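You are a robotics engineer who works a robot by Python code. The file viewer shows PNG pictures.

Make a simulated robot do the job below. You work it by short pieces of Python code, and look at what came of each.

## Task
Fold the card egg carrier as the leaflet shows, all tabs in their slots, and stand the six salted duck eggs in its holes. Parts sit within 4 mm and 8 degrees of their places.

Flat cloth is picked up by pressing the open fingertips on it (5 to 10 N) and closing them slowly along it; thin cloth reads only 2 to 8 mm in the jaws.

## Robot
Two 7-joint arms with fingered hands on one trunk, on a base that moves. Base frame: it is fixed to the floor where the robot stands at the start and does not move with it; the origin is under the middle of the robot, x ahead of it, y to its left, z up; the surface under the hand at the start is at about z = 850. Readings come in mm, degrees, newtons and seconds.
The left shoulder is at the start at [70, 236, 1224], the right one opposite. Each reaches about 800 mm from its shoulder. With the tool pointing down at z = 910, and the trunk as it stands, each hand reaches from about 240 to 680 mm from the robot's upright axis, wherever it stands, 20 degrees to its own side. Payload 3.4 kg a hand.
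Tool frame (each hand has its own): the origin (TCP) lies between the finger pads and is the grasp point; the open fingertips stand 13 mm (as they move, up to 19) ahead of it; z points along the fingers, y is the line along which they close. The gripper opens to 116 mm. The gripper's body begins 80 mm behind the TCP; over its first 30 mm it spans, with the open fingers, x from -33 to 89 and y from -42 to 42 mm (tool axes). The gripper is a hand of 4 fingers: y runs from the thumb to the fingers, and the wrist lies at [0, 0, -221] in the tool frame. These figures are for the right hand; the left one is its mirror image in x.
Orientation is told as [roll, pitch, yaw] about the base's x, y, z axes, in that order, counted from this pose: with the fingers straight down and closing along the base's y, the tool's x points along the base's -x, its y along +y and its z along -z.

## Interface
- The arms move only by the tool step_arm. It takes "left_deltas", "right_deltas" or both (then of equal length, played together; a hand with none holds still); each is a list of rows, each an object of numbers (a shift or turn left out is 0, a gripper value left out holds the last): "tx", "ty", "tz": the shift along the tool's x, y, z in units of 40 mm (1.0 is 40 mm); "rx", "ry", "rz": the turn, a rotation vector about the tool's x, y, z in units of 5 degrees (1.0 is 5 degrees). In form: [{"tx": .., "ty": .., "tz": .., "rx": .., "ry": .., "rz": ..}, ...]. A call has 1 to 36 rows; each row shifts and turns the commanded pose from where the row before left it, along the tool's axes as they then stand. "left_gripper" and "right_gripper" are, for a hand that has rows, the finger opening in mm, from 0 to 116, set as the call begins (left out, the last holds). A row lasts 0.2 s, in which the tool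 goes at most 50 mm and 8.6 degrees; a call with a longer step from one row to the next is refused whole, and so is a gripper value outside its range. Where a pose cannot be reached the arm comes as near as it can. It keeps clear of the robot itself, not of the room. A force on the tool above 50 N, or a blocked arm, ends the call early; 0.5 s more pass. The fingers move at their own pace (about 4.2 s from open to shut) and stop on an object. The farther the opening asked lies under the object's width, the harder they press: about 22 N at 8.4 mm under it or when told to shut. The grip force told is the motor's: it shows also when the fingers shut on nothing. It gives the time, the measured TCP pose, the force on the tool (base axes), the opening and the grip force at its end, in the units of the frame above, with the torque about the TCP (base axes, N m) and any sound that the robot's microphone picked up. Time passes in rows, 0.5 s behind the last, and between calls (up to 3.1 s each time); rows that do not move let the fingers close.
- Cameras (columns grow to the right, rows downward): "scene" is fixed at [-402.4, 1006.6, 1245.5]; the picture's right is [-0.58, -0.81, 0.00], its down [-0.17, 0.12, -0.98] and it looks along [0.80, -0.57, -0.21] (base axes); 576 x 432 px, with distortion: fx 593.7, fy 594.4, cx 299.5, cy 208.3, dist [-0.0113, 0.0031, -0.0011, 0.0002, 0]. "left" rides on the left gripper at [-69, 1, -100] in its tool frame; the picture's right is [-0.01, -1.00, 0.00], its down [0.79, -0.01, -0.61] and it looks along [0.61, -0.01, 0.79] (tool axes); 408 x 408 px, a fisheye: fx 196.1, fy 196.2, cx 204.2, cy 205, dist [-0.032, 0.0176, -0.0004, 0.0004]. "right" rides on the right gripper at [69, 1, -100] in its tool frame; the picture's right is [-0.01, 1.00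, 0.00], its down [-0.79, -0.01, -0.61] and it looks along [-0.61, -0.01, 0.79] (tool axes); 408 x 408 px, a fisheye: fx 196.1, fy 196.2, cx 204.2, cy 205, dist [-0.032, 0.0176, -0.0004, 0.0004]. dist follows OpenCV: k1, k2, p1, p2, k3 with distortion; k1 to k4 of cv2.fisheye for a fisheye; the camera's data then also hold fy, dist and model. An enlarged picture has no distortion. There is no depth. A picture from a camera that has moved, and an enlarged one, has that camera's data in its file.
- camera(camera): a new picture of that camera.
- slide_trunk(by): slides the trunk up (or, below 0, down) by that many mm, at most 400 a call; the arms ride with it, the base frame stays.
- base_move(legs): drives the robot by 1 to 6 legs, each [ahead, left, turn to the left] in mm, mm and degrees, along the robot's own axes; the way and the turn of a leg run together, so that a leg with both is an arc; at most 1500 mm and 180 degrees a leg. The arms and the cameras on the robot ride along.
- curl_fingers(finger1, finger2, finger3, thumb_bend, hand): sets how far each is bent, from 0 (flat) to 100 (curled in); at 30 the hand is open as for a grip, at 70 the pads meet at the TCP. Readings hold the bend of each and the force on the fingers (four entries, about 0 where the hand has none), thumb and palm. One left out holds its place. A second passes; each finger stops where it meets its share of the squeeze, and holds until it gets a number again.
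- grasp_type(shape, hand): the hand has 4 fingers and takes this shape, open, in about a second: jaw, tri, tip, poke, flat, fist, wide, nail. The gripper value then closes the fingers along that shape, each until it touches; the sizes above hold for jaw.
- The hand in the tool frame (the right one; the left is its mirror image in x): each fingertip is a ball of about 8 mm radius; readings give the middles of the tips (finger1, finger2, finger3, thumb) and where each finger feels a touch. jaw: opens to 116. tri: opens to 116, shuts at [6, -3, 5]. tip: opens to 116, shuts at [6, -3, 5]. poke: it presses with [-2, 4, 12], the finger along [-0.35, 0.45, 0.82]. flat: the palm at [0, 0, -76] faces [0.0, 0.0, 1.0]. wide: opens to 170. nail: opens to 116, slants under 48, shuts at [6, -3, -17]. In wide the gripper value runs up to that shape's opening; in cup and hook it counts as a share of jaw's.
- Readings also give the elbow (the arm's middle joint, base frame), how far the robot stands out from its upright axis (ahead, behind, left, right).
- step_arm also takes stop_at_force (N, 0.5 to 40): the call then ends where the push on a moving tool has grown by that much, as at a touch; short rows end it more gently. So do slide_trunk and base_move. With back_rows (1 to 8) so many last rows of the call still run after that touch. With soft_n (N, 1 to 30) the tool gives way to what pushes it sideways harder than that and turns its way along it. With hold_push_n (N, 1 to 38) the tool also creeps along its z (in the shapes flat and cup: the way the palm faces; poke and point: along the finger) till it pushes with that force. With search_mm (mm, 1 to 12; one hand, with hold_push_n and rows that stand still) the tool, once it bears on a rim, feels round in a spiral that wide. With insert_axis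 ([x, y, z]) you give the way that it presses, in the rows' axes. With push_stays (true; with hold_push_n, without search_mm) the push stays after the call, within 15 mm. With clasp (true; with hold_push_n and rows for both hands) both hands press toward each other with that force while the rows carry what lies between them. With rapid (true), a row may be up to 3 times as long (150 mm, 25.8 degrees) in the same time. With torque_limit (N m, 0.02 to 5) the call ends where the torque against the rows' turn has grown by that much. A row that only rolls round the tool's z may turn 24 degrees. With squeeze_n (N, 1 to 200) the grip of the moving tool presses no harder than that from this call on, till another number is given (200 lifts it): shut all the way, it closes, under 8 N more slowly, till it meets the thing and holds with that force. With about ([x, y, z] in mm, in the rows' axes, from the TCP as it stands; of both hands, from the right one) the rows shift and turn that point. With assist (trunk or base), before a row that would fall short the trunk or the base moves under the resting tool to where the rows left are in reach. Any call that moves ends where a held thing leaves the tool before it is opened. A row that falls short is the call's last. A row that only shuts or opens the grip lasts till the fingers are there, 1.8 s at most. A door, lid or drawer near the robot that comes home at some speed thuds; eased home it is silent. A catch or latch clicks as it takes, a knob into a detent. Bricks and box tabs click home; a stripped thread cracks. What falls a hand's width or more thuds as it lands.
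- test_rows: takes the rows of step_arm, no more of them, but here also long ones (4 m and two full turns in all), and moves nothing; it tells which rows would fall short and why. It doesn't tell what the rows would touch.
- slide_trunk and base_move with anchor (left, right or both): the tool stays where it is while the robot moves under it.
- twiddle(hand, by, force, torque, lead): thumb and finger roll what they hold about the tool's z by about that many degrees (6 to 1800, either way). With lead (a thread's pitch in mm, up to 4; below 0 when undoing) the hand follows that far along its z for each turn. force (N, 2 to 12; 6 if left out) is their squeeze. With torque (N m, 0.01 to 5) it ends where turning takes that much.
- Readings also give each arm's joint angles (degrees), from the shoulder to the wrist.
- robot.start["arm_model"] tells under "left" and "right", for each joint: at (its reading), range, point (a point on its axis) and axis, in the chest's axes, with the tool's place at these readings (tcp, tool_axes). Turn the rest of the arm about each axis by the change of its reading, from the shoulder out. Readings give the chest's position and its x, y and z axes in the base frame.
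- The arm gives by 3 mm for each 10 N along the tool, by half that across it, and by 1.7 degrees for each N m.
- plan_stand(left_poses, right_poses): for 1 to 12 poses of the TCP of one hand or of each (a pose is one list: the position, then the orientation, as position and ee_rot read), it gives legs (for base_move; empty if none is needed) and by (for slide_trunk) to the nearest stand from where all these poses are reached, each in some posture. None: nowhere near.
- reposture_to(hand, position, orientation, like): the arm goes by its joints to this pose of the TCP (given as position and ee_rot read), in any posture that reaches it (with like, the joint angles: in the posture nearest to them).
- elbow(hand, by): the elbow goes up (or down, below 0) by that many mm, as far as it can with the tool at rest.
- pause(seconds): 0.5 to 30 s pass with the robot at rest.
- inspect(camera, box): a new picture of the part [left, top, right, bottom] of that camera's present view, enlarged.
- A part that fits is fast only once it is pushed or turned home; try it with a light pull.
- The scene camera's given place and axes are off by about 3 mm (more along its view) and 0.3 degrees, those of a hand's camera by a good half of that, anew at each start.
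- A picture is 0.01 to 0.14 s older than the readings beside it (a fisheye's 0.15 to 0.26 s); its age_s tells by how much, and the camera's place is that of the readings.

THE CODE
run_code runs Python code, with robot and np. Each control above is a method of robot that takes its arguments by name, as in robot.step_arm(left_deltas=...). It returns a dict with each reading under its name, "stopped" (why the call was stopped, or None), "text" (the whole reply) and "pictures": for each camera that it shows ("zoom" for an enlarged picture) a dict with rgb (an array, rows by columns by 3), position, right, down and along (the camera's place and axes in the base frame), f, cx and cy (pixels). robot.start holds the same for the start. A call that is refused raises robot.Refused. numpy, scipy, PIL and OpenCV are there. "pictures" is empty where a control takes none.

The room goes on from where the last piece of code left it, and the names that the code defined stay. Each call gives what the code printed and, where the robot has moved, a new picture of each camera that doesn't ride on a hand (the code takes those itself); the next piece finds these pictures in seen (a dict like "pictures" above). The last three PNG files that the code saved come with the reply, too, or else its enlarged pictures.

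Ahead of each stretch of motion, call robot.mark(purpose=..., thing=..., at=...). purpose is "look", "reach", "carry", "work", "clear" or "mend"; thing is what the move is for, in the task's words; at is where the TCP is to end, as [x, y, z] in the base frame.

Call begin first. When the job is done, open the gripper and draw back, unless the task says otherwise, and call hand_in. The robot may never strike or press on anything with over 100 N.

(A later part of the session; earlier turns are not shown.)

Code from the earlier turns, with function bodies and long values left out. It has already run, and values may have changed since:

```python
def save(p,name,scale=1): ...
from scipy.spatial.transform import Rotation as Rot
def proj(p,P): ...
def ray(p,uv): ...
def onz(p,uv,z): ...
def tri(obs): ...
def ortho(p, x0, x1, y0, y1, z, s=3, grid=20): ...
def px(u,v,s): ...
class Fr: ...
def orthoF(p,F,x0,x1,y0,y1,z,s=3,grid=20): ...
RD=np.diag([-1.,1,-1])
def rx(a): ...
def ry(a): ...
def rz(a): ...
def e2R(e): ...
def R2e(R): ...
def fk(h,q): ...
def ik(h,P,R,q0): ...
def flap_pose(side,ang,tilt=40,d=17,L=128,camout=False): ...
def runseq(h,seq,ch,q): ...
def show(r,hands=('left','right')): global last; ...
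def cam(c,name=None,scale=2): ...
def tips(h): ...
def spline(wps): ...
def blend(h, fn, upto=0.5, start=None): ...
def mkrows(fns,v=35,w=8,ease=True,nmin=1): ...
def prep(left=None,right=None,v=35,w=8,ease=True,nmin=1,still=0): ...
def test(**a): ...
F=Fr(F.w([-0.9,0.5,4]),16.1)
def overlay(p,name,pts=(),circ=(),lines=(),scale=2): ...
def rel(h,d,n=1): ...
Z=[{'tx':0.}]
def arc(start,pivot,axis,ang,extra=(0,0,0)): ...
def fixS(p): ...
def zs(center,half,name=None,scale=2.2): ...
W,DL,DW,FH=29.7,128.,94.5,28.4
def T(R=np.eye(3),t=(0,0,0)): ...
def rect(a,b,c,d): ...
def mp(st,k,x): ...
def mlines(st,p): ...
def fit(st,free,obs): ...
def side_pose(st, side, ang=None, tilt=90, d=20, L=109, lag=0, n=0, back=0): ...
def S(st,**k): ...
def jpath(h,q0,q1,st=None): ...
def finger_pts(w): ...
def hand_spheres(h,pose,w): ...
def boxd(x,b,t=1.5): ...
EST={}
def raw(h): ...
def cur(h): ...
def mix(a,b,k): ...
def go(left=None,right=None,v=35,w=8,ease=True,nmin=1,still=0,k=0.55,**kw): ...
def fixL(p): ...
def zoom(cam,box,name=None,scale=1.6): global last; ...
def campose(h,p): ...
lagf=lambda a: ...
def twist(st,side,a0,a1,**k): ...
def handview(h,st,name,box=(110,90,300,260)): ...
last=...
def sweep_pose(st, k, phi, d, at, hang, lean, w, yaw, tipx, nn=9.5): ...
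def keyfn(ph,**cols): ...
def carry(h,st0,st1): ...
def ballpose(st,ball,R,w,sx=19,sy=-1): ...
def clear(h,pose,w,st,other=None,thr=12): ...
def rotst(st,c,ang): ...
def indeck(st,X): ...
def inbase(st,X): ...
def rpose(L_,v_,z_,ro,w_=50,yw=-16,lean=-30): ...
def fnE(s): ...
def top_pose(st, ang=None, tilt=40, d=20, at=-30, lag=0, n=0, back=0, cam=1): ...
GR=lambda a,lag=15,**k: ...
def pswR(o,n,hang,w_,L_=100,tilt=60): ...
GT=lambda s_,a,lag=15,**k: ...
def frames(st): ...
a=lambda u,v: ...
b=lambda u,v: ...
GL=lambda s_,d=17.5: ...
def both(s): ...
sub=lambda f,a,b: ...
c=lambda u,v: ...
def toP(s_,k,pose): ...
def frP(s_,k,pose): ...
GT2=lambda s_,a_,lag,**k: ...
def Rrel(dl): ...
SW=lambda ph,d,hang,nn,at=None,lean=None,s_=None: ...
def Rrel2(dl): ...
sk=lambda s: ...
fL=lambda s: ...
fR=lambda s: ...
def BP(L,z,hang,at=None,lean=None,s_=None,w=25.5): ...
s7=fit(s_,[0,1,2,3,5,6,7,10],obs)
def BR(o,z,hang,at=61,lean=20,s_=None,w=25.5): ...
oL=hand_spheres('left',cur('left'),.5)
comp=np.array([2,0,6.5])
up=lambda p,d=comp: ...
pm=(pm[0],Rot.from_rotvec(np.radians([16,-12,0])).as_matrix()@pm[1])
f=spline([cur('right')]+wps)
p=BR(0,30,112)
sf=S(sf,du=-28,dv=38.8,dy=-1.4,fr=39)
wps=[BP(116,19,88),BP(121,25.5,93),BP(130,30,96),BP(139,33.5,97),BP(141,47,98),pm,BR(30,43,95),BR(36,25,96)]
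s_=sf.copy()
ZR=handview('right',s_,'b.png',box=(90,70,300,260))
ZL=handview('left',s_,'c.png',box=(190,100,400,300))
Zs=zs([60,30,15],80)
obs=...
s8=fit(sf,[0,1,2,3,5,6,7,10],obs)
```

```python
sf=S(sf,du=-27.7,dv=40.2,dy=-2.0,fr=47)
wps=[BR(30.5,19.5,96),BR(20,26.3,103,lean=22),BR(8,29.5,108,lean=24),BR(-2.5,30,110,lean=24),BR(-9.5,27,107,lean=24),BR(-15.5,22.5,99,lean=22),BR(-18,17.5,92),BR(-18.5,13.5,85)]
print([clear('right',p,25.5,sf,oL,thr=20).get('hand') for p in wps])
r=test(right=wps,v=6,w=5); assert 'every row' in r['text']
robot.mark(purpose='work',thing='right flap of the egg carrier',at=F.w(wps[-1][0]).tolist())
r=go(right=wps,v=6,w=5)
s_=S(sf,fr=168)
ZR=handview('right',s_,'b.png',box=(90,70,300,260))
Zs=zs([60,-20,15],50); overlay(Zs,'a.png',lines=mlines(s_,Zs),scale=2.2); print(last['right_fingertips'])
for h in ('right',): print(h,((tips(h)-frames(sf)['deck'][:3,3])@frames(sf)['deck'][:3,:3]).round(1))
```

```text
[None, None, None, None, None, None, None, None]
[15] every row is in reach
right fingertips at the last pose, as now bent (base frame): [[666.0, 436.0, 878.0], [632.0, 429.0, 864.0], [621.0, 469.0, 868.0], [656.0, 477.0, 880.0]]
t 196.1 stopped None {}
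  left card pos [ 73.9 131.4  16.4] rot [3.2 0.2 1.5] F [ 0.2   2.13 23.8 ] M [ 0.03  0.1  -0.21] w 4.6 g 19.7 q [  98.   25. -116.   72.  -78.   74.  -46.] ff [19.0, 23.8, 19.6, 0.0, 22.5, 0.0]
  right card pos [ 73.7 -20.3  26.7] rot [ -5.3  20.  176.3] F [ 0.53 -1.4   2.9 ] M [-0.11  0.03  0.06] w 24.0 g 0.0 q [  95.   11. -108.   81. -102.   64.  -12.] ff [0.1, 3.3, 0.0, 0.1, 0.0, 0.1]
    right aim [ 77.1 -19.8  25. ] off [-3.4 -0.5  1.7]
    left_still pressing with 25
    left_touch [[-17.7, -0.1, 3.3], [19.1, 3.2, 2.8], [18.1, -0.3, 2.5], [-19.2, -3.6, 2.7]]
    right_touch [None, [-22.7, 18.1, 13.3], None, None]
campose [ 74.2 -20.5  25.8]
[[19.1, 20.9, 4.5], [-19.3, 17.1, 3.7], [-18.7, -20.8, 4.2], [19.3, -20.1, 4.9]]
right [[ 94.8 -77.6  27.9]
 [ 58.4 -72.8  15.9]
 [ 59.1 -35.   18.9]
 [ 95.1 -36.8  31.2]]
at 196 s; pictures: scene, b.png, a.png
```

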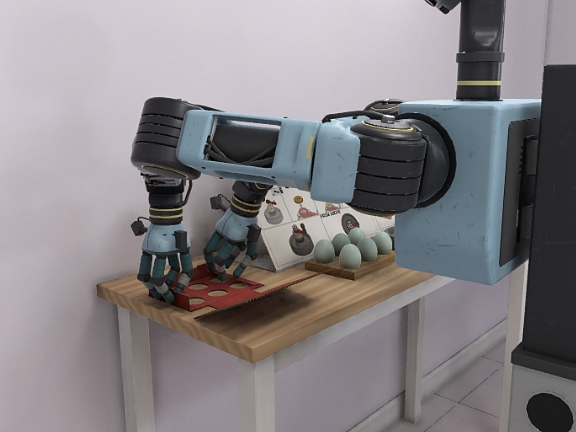

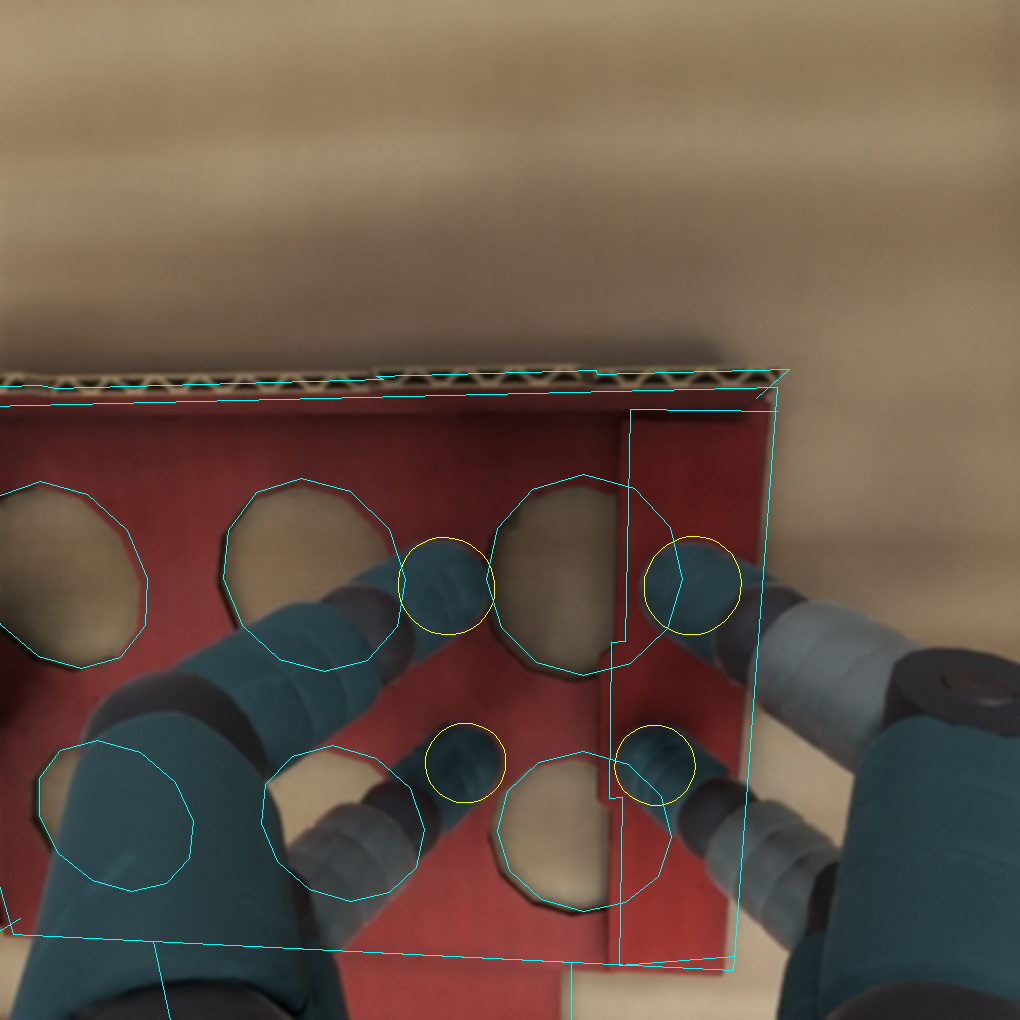

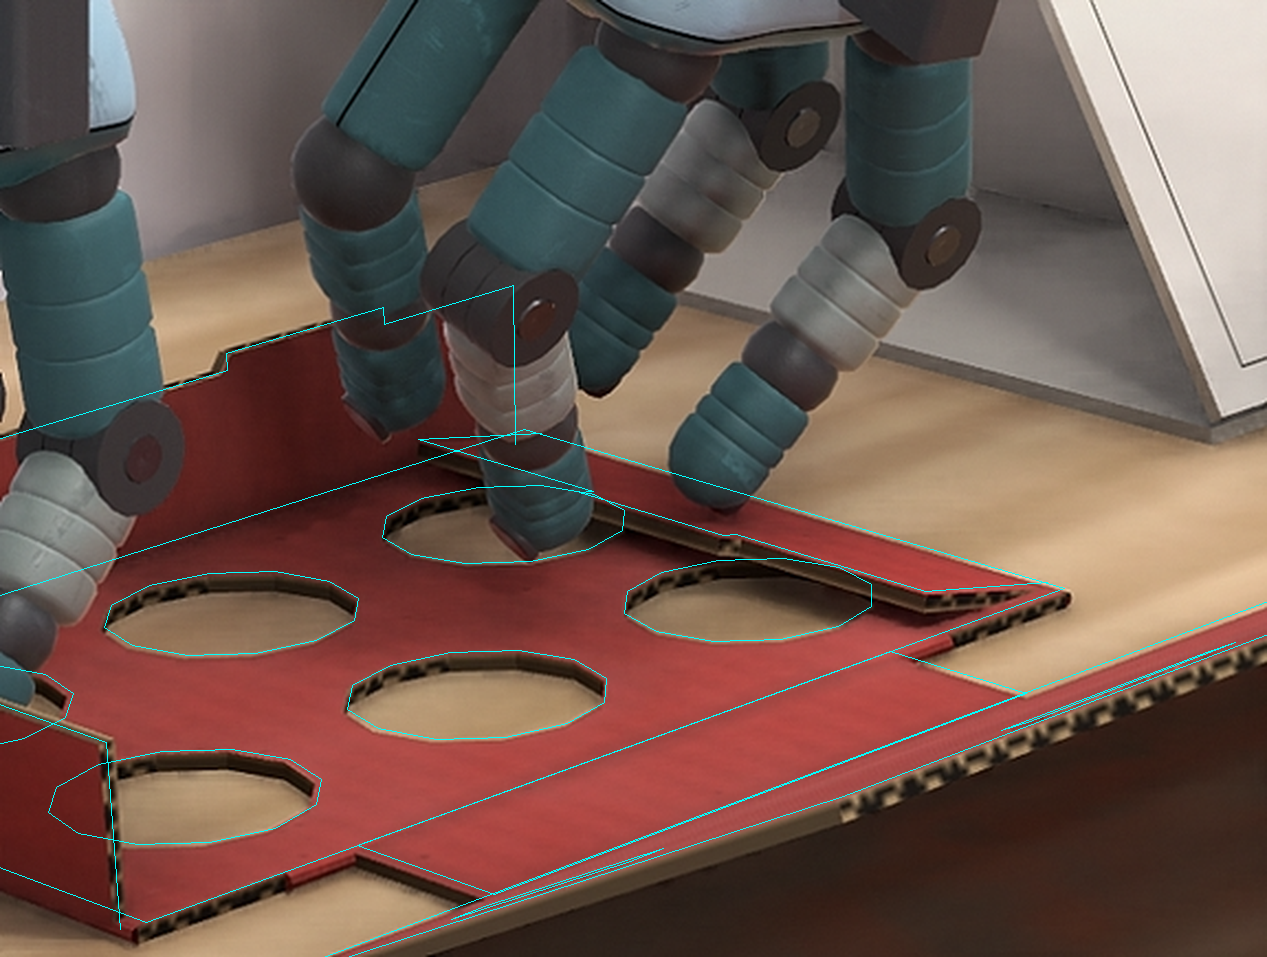

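```python
ax=(cur('right')[1].T@np.array([0,0,-1.])).tolist()
r=show(robot.step_arm(right_deltas=Z*4,hold_push_n=10,insert_axis=ax)); EST['right']=raw('right'); print(r.get('right_touch'))
Zs=zs([60,-20,15],50); overlay(Zs,'a.png',lines=mlines(S(sf,fr=174),Zs),scale=2.2)
print(((tips('right')-frames(sf)['deck'][:3,3])@frames(sf)['deck'][:3,:3]).round(1))
su=np.array([-24,38.5,-2,40,35,88,91,91,0,0,0.])
def HB(z=7.5,tilt=35,lean=18,v=-45,u=-139,w=55,s_=None):
    return ballpose(su if s_ is None else s_,(u,v,z+1.5),rx(lean)@ry(-tilt)@rz(90)@RD,w,19,-1)
p=HB(); print(p[0].round(1),p[1].round(2),(p[0]-221*p[1][:,2]).round())
print(clear('right',p,55,S(su,h1=90,h2=90),thr=25))
wr=[BR(-17,19,88),BR(-12,26,93),BR(-3,31.5,96),BR(7,35,97),BR(11,49,97)]
pm=(np.array([-60,-35,95.]),rx(10)@ry(-28)@rz(135)@RD)
ph=HB(z=90)
f=spline([cur('right')]+wr+[pm,ph])
for s in np.linspace(.25,1,13): print(round(s,2),f(s)[0].round(1),R2e(f(s)[1]).round(),clear('right',f(s),25.5,S(sf,fr=91),oL,thr=20))
test(right=wr+[pm,ph,p],v=25,w=8)
```

```text
t 197.5 stopped None {}
  left card pos [ 73.9 131.5  16.4] rot [3.2 0.2 1.5] F [-0.31  0.72 23.2 ] M [ 0.06  0.12 -0.2 ] w 4.6 g 20.0 q [  98.   25. -116.   72.  -78.   74.  -46.] ff [18.9, 23.8, 19.9, 0.0, 22.8, 0.0]
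  right card pos [ 73.3 -19.5  24.6] rot [ -5.3  20.  176.3] F [0.24 1.18 7.9 ] M [-0.12  0.1   0.01] w 24.7 g 0.0 q [  94.   11. -108.   80. -102.   64.  -12.] ff [0.0, 7.6, 0.1, 0.0, 0.1, 0.1]
[None, [-22.9, 18.4, 12.9], None, None]
[[ 92.8 -77.1  26.6]
 [ 56.6 -73.6  14.2]
 [ 57.1 -34.6  17.6]
 [ 93.1 -36.3  29.9]]
[-195.6   22.6   -2.1] [[-0.03 -0.81  0.58]
 [-0.95  0.21  0.23]
 [-0.31 -0.55 -0.78]] [-324.  -29.  170.]
{'base': ('th0', -0.5), 'deck': ('f31', 4.9), 'ft': ('f30', 1.7), 'table': ('th0', 2.5)}
0.25 [ 75.9 -47.   57.8] [   7.   20. -180.] {'fr': ('f20', 13.7)}
0.31 [ 67.1 -46.5  68. ] [  4.  20. 177.] {}
0.38 [ 48.2 -45.2  76.9] [ -1.  21. 170.] {}
0.44 [ 22.5 -43.3  84.4] [ -7.  21. 160.] {}
0.5 [ -6.5 -40.9  90.1] [-15.  19. 150.] {}
0.56 [-35.3 -38.1  93.8] [-22.  16. 139.] {}
0.62 [-60.4 -34.9  95. ] [-27.  12. 129.] {}
0.69 [-82.8 -30.2  94.9] [-31.   7. 121.] {}
0.75 [-105.2  -23.    94.2] [-34.   2. 114.] {'base': ('f22', 19.1)}
0.81 [-127.7  -13.7   92.8] [-35.  -3. 107.] {'base': ('f21', 10.5)}
0.88 [-150.3   -2.7   90.2] [-35.  -8. 101.] {'base': ('f10', 0.3)}
0.94 [-172.9    9.5   86.2] [-35. -13.  95.] {'base': ('f10', 16.8)}
1.0 [-195.6   22.6   80.4] [-35. -18.  88.] {'base': ('th0', 16.9)}
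[21] right hand would fall short: row 17 (row 17: the arm would meet the robot's body; short by 8.0 mm and 3.0 degrees; the last pose is in reach with the trunk moved by 50.0 mm; with assist the robot looks for a place from which the rows are in reach)
right fingertips at the last pose, as now bent (base frame): [[360.0, 400.0, 826.0], [354.0, 435.0, 840.0], [386.0, 436.0, 861.0], [396.0, 402.0, 849.0]]
at 197 s; pictures: scene, a.png
```

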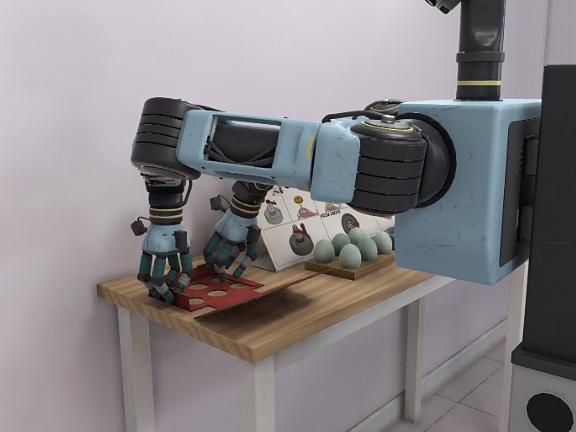

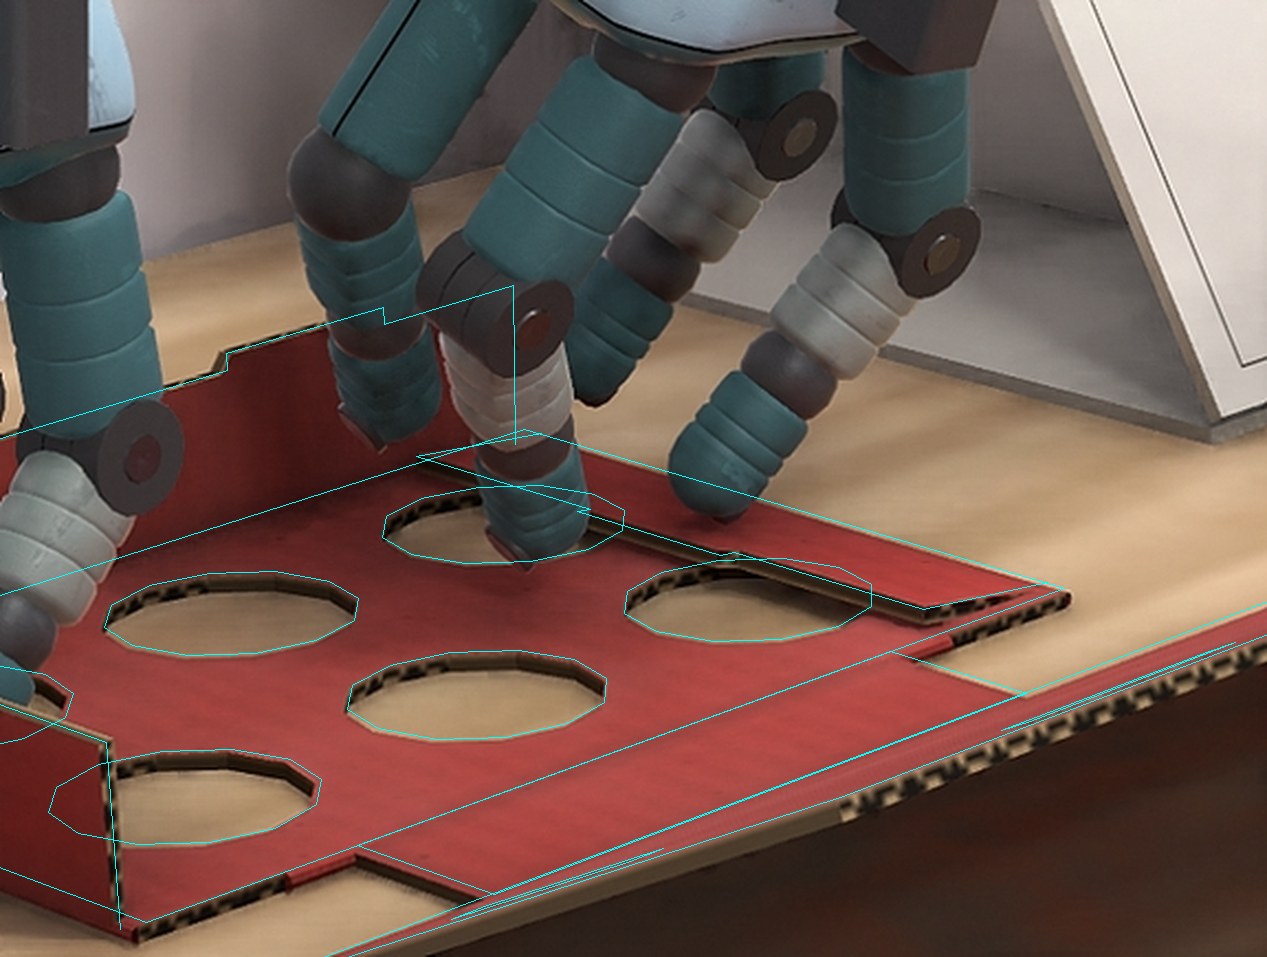

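```python
p1=(np.array([35,-50,80.]),ry(-22)@rz(165)@RD)
robot.mark(purpose='clear',thing='right flap of the egg carrier',at=F.w(p1[0]).tolist())
r=go(right=[up(p,np.array([0,-.5,3.3])) for p in wr+[p1]],v=10,w=8)
s_=S(sf,fr=91,ft=90)
ZR=handview('right',s_,'b.png',box=(90,50,300,240))
ZL=handview('left',s_,'c.png',box=(190,100,400,300))
Zs=zs([60,30,15],80); overlay(Zs,'a.png',lines=mlines(s_,Zs),scale=2.2)
```

```text
t 200.3 stopped None {}
  left card pos [ 73.9 131.5  16.3] rot [3.2 0.2 1.5] F [-0.74  1.05 23.6 ] M [ 0.04  0.07 -0.17] w 4.6 g 19.8 q [  98.   25. -116.   72.  -78.   74.  -46.] ff [19.2, 23.8, 19.8, 0.0, 22.8, 0.0]
  right card pos [ 35.1 -53.   79.6] rot [ -6.2  21.3 164.2] F [ 1.26  0.05 -0.7 ] M [ 0.   -0.02  0.04] w 24.8 g 0.1 q [ 102.   19. -106.   97. -102.   72.    6.] ff [0.1, 0.0, 0.1, 0.1, 0.0, 0.0]
    right aim [ 35.  -50.5  83.3] off [ 0.1 -2.5 -3.7]
    left_still pressing with 25
    left_touch [[-18.1, -0.3, 3.5], [19.2, 3.2, 3.1], [17.4, -0.1, 2.6], [-19.4, -2.4, 3.2]]
campose [ 36.2 -52.   78.8]
campose [ 75.8 133.3  16.2]
at 200 s; pictures: scene, b.png, c.png, a.png
```

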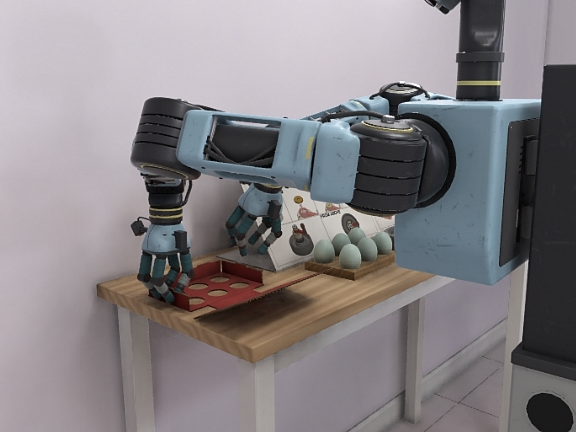

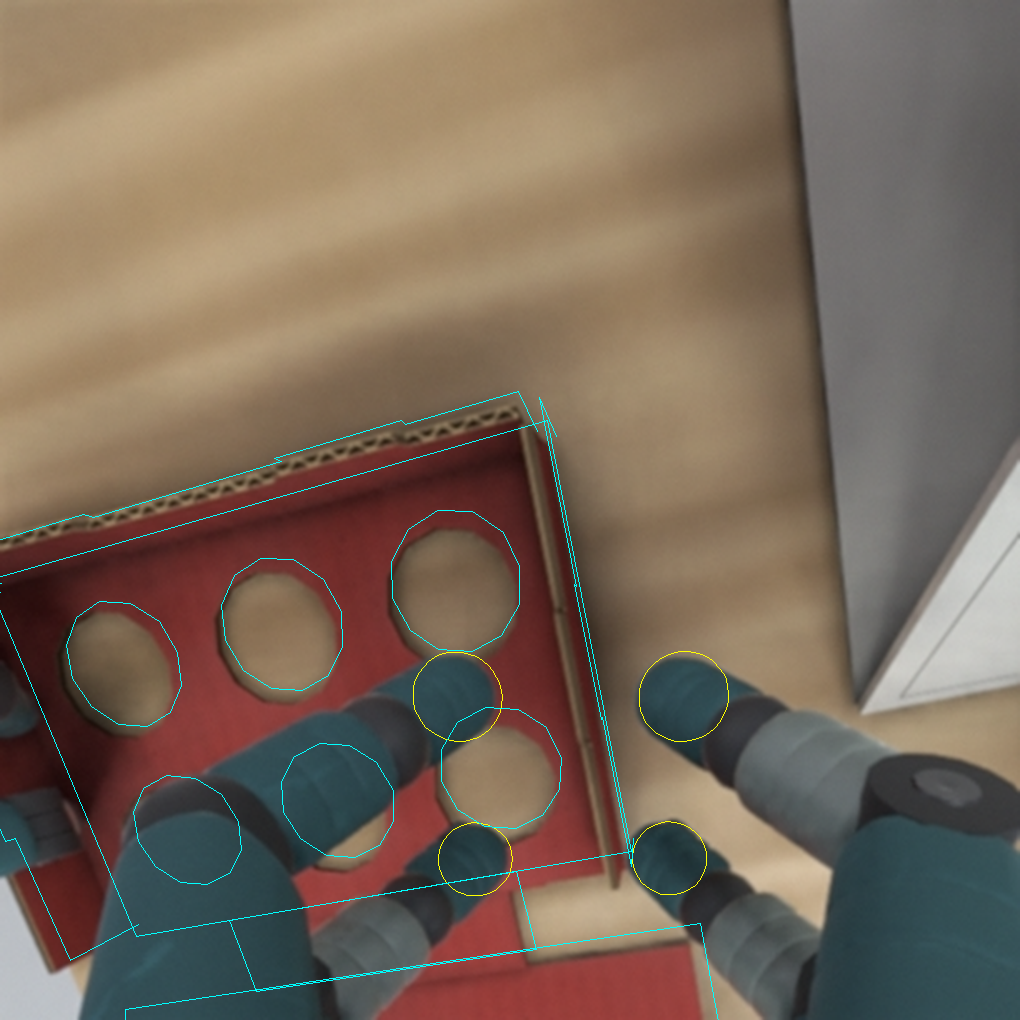

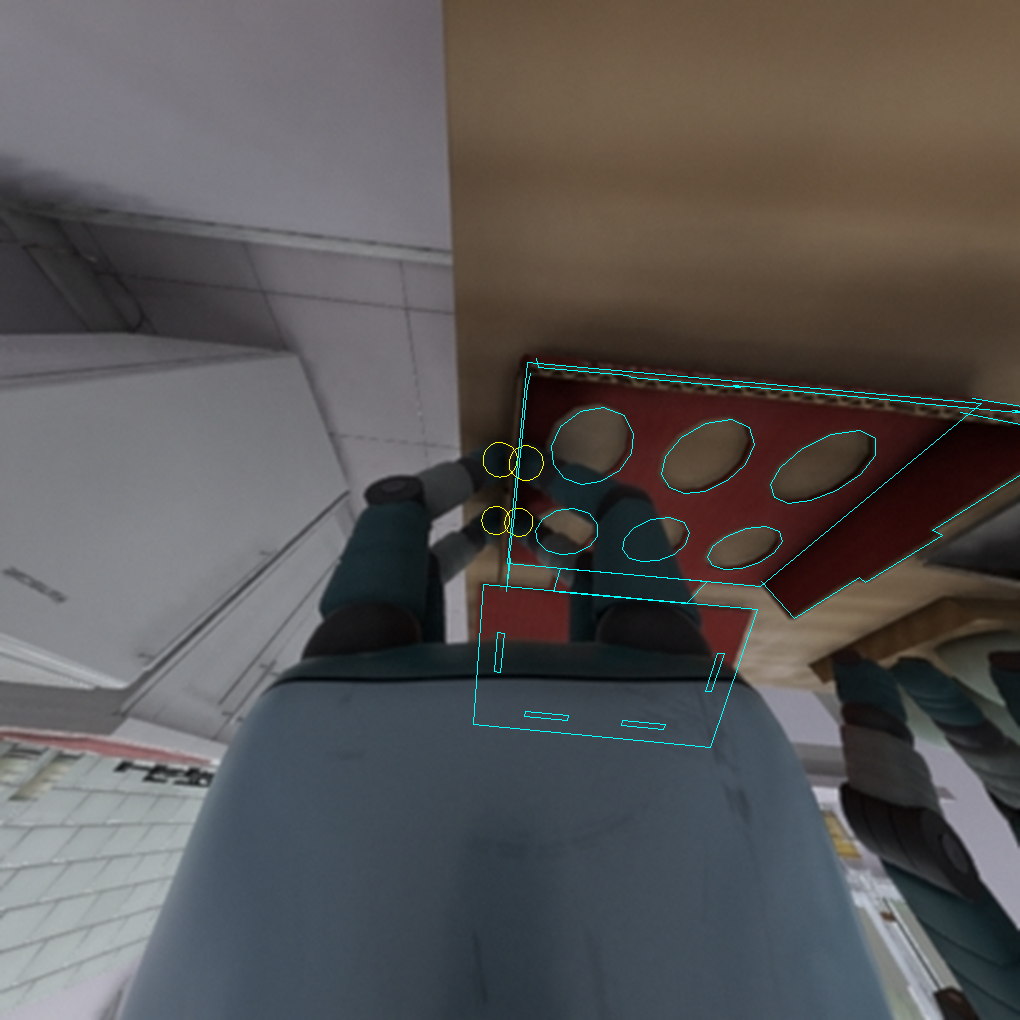

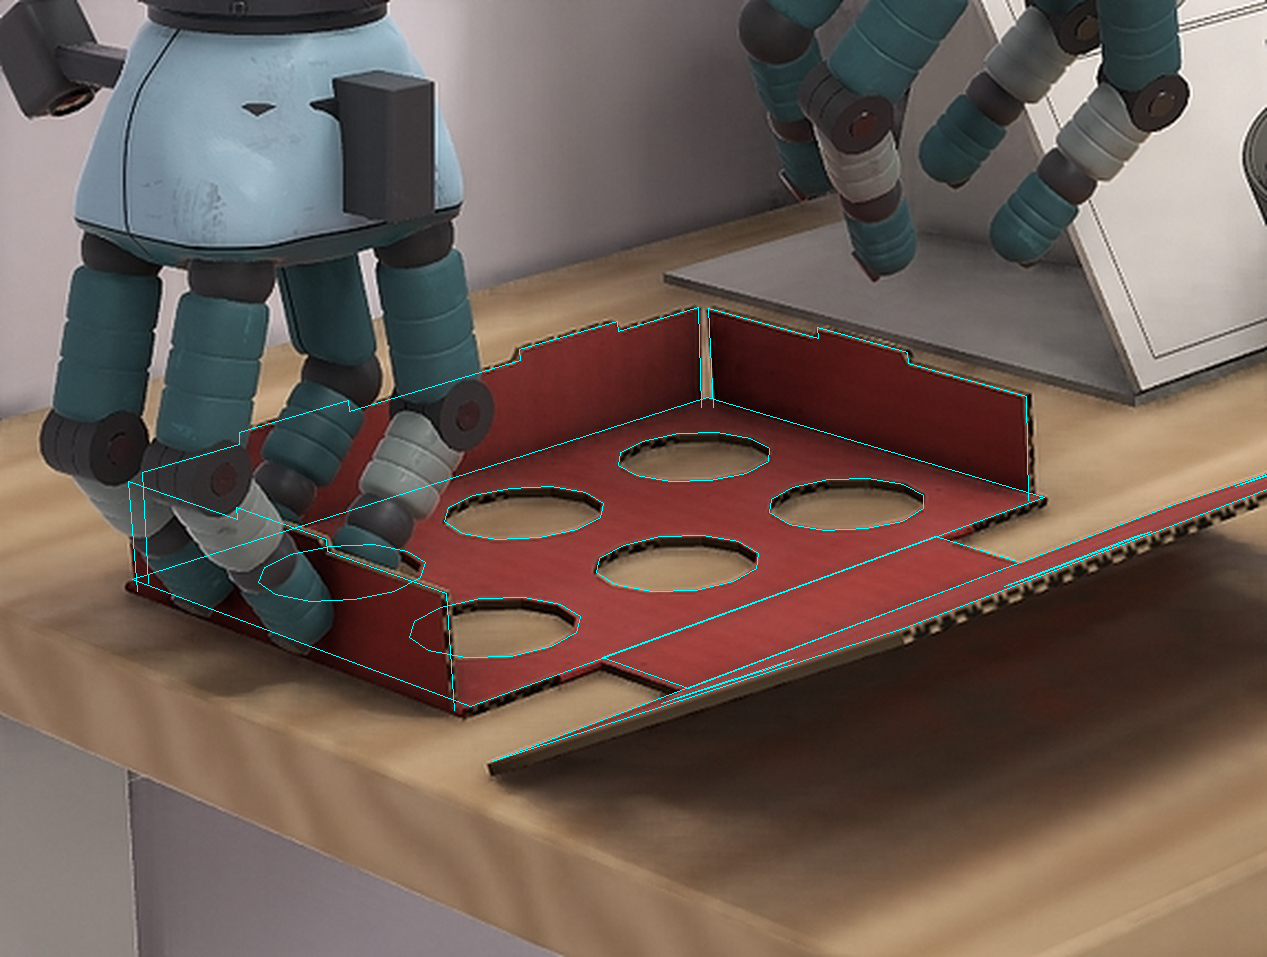

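```python
Z1=zoom('right',(160,105,228,173),'a.png',2.5)
Z2=zoom('right',(170,175,238,243),'b.png',2.5)
Z3=zoom('right',(75,125,143,193),'c.png',2.5)
```

```text
at 200 s; pictures: a.png, b.png, c.png
```

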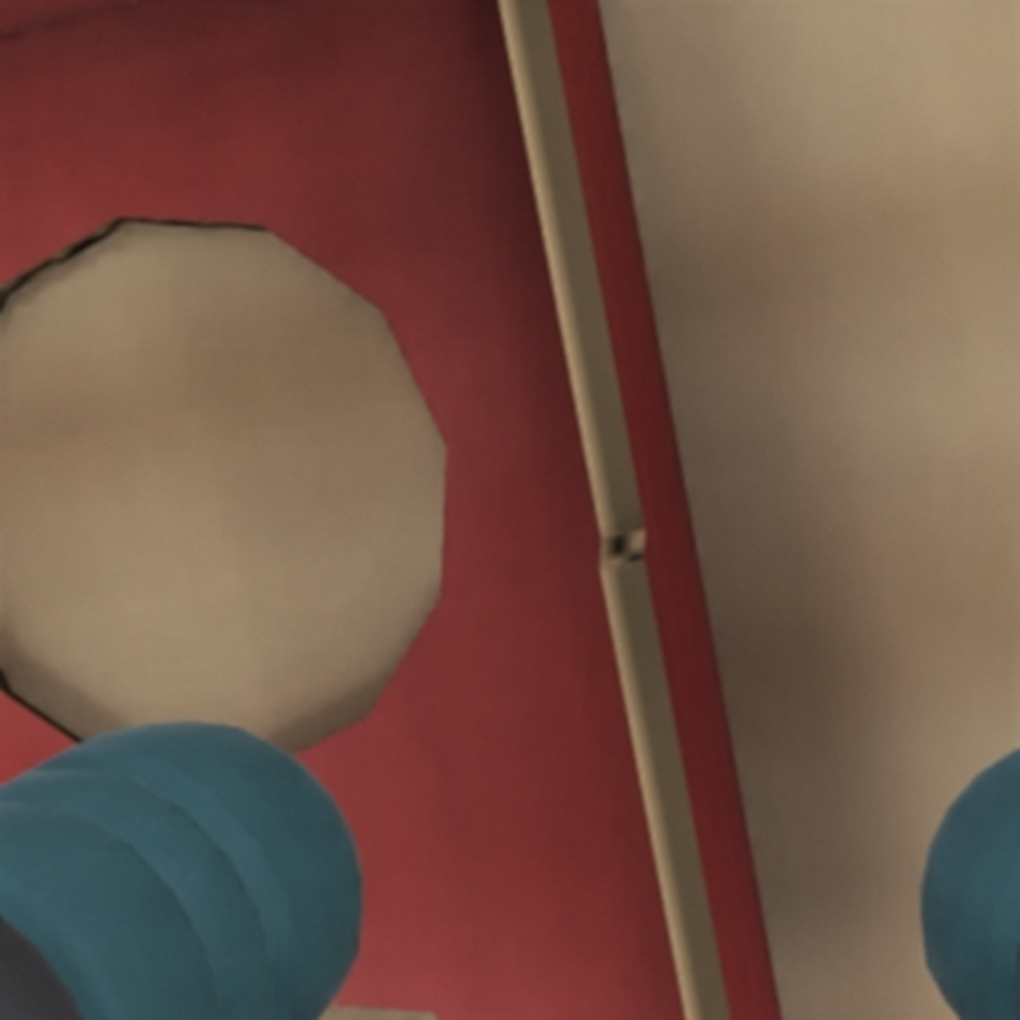

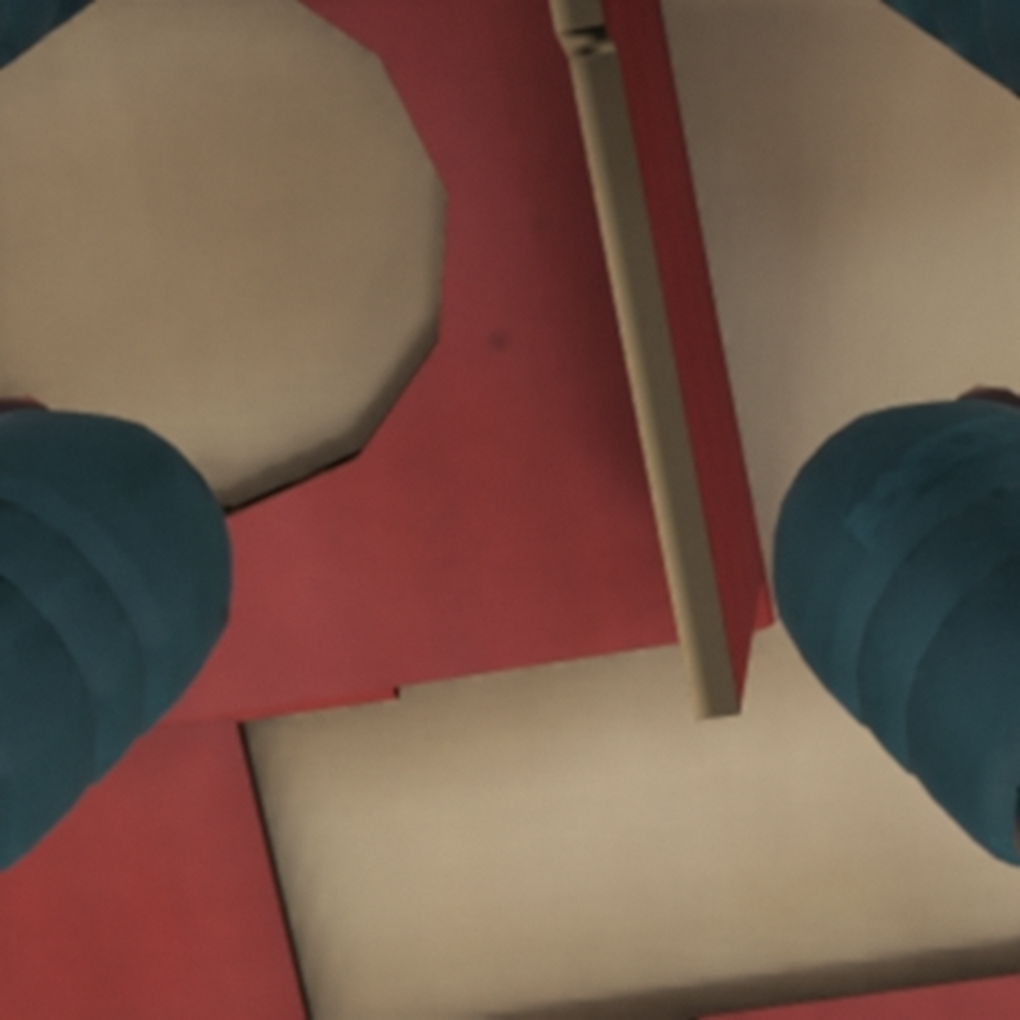

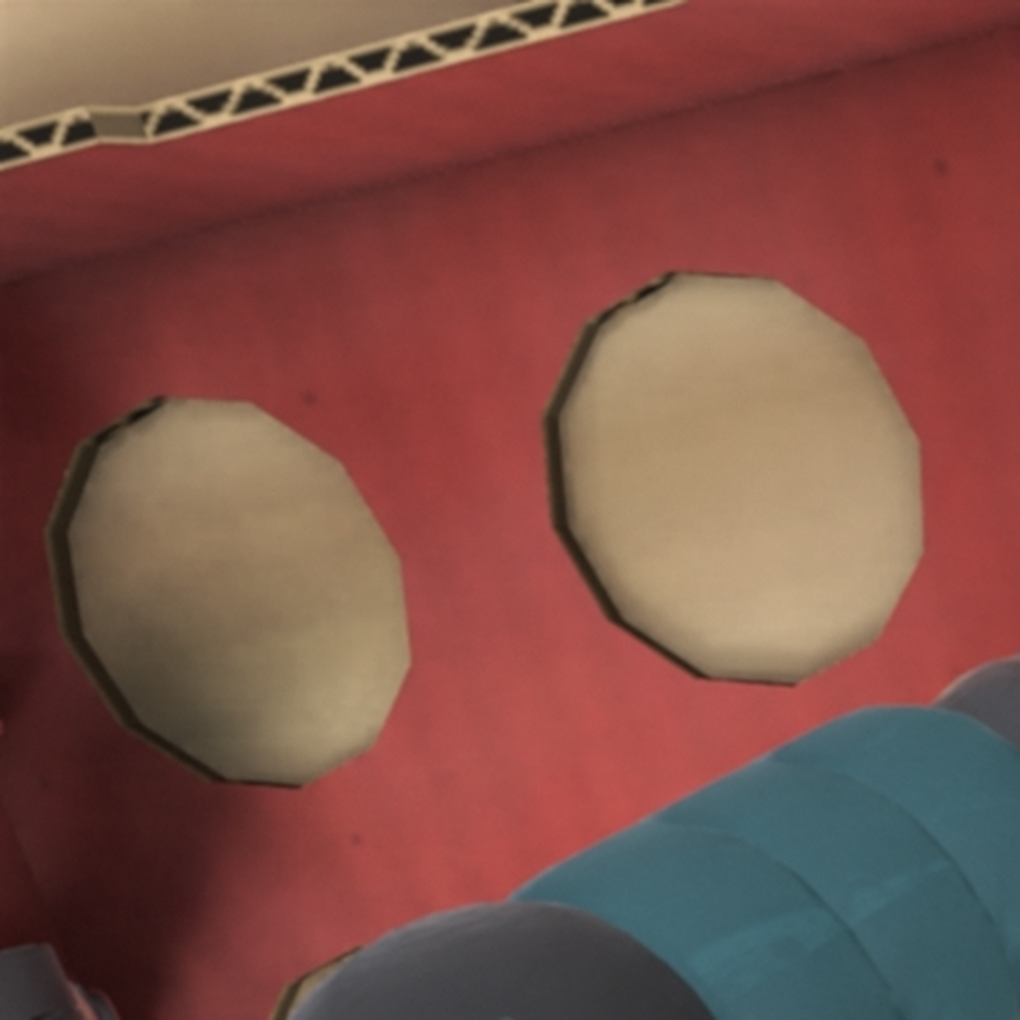

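```python
Z4=zoom('right',(160,70,228,138),'a.png',2.5)
obs=[(ZR,'deck',(93,-58,1.5),c(455,594)),(ZR,'deck',(93,0,1.5),c(278,637)),(ZR,'deck',(93,58,1.5),c(118,674)),(Z3,'deck',(93,0,1.5),c(734,480)),(Z3,'deck',(93,58,1.5),c(227,594)),(Z2,'deck',(0,-55,1.5),c(240,724)),(Z2,'deck',(0,-96,0),c(775,622)),
(Z2,'fr',(4,-28.4,1.5),c(699,719)),(Z2,'fr',(4,-28.4,-1.5),c(740,713)),(Z1,'fr',(81,-31.4,1.5),c(601,571)),(Z1,'fr',(81,-31.4,-1.5),c(645,562)),(Z3,'ft',(31.4,28,-1.5),c(84,108)),(Z3,'ft',(31.4,28,1.5),c(93,141)),(ZR,'ft',(28.4,-91,-1.5),c(516,402)),(ZR,'ft',(28.4,-91,1.5),c(519,418))]
s9=fit(s_,[0,1,2,6,7,8],obs)
```

```text
fit [-31.4  43.8  -3.1  25.8   0.   88.   93.8  92.    4.    0.   25.8] res mm [-1.   1.8 -0.9  0.8 -1.4  0.5 -0.3  0.   0.3 -0.2 -0.5 -0.6  1.1  0.3
 -0.2  0.7  0.2  0.7 -0.3 -1.3 -0.2 -1.4  0.9 -0.7  1.6 -0.   0.1  0.
  0.1 -0.4]
at 200 s; pictures: a.png
```

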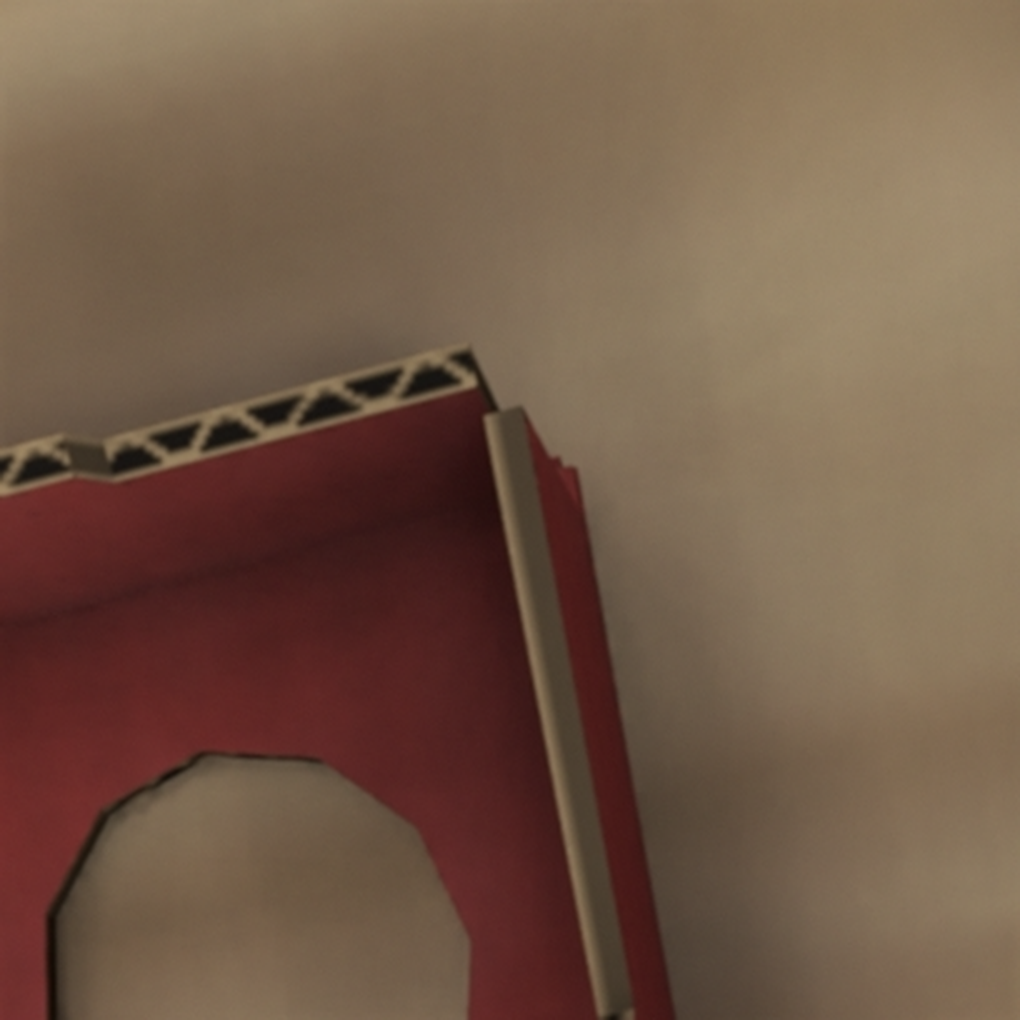

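```python
wps=[BR(24,42,90,at=52,lean=22),BR(24.5,26,90,at=56,lean=22),BR(30.2,25,90,at=56,lean=22)]
f=spline([cur('right')]+wps)
for s in np.linspace(0,1,9): print(round(s,2),f(s)[0].round(1),clear('right',f(s),25.3,S(sf,fr=94.5),oL,thr=12))
robot.mark(purpose='work',thing='right flap of the egg carrier',at=F.w(wps[-1][0]).tolist())
r=go(right=wps,v=14,w=8,nmin=8)
print(((tips('right')-frames(sf)['deck'][:3,3])@frames(sf)['deck'][:3,:3]).round(1))
s_=S(sf,fr=90,ft=91)
ZR=handview('right',s_,'b.png',box=(90,70,300,260))
def zat(h,X,half,name,scale=2.5):
    p=robot.camera(camera=h)['pictures'][h]; c_=proj(p,F.w(X)); return zoom(h,[c_[0]-half,c_[1]-half,c_[0]+half,c_[1]+half],name,scale)
Z4=zat('right',mp(sf,'deck',(124,-92,20)),34,'a.png')
```

```text
0.0 [ 35.  -51.9  81.3] {}
0.12 [ 43.7 -54.5  76.8] {}
0.25 [ 51.1 -56.8  71.5] {}
0.38 [ 57.4 -58.7  65.7] {}
0.5 [ 62.4 -60.   59.4] {}
0.62 [ 66.1 -60.9  52.8] {'fr': ('f30', 9.6)}
0.75 [ 68.8 -61.1  43.8] {'fr': ('f30', 5.4)}
0.88 [ 70.2 -61.5  36.4] {'fr': ('f30', 5.3)}
1.0 [ 70.1 -67.2  35.3] {'fr': ('f30', -0.3), 'leaflet': ('f14', 11.9)}
t 202.4 stopped None {}
  left card pos [ 74.  131.5  16.3] rot [3.2 0.2 1.5] F [-1.    1.23 24.2 ] M [ 0.    0.05 -0.19] w 4.6 g 19.9 q [  98.   25. -116.   72.  -78.   74.  -46.] ff [18.9, 23.7, 19.8, 0.1, 22.8, 0.0]
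  right card pos [ 69.6 -65.6  33. ] rot [  0.1  21.9 178. ] F [-0.01 -0.41  0.4 ] M [ 0.    0.   -0.02] w 24.8 g 0.0 q [  97.   17. -110.   88. -104.   67.  -11.] ff [0.1, 0.0, 0.0, 0.0, 0.0, 0.0]
    right aim [ 70.1 -67.2  35.3] off [-0.4  1.6 -2.3]
    left_still pressing with 25
    left_touch [[-18.4, -0.2, 3.0], [19.0, 4.0, 3.6], [18.0, -0.1, 3.0], [-18.8, -2.9, 2.0]]
[[  90.9 -124.    38.5]
 [  55.5 -124.7   24.6]
 [  55.7  -82.3   24.6]
 [  91.2  -83.    38.2]]
campose [ 69.9 -65.1  32.4]
at 202 s; pictures: scene, b.png, a.png
```

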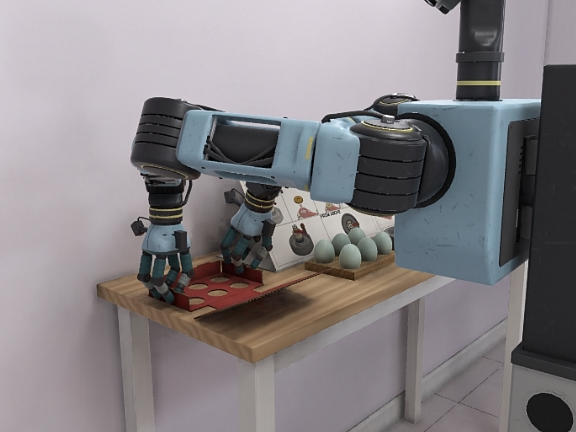

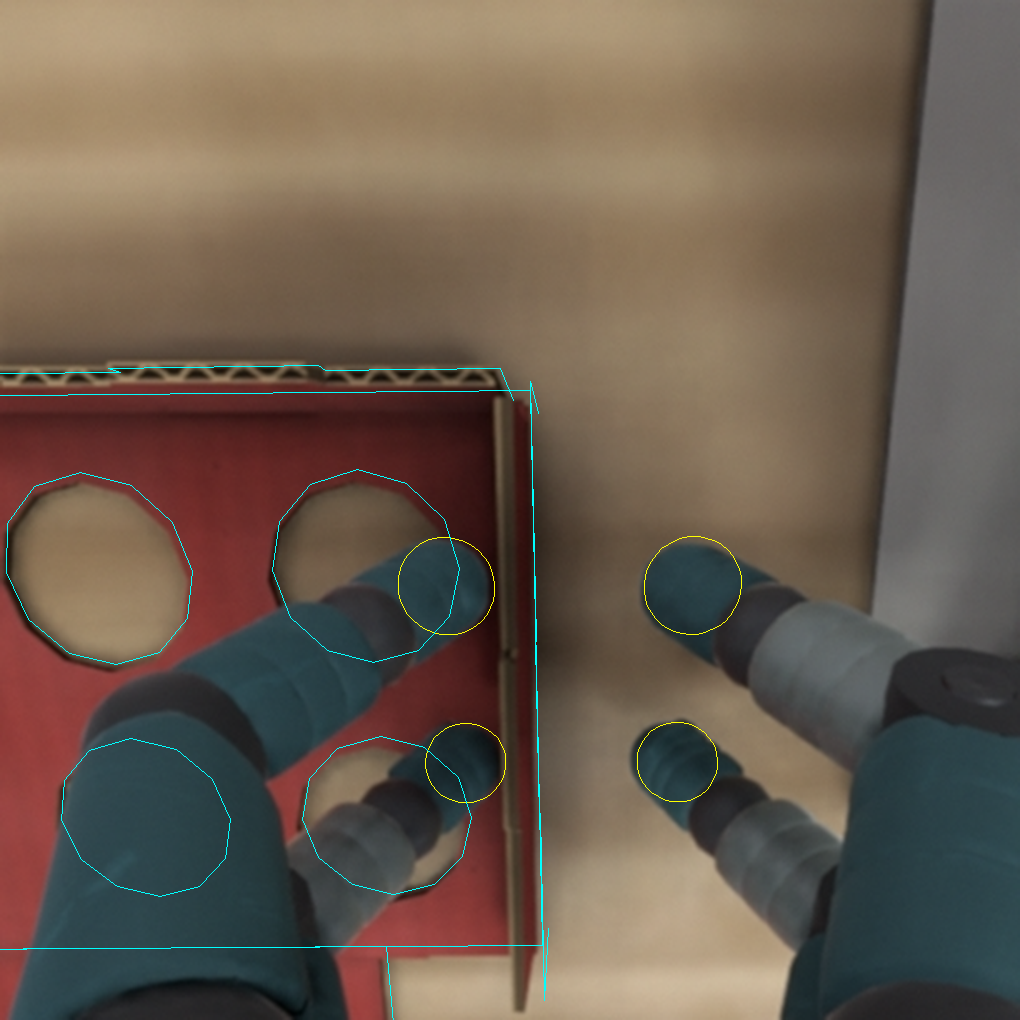

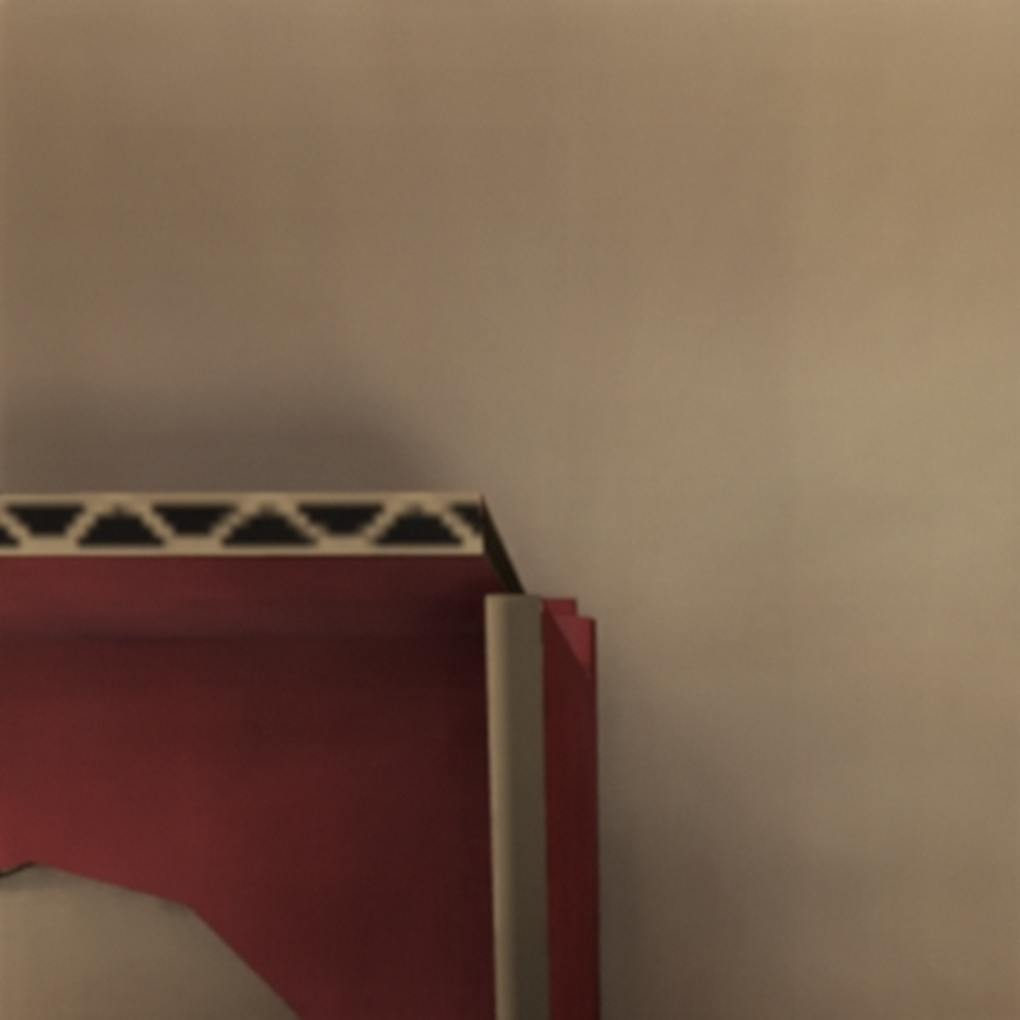

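```python
r=show(robot.step_arm(right_deltas=rel('right',(-.05,-1.5,0),1)),('right',))
Z4=zat('right',mp(sf,'deck',(124,-92,20)),34,'a.png')
```

```text
t 203.0 stopped None {}
  right card pos [ 70.5 -68.   34.2] rot [  0.1  21.9 177.9] F [ 0.2 -1.1  0.6] M [-0.01 -0.01  0.01] w 24.8 g 0.1 q [  97.   17. -110.   88. -104.   67.  -11.] ff [0.0, 0.0, 0.0, 0.0, 0.0, 0.0]
at 203 s; pictures: scene, a.png
```

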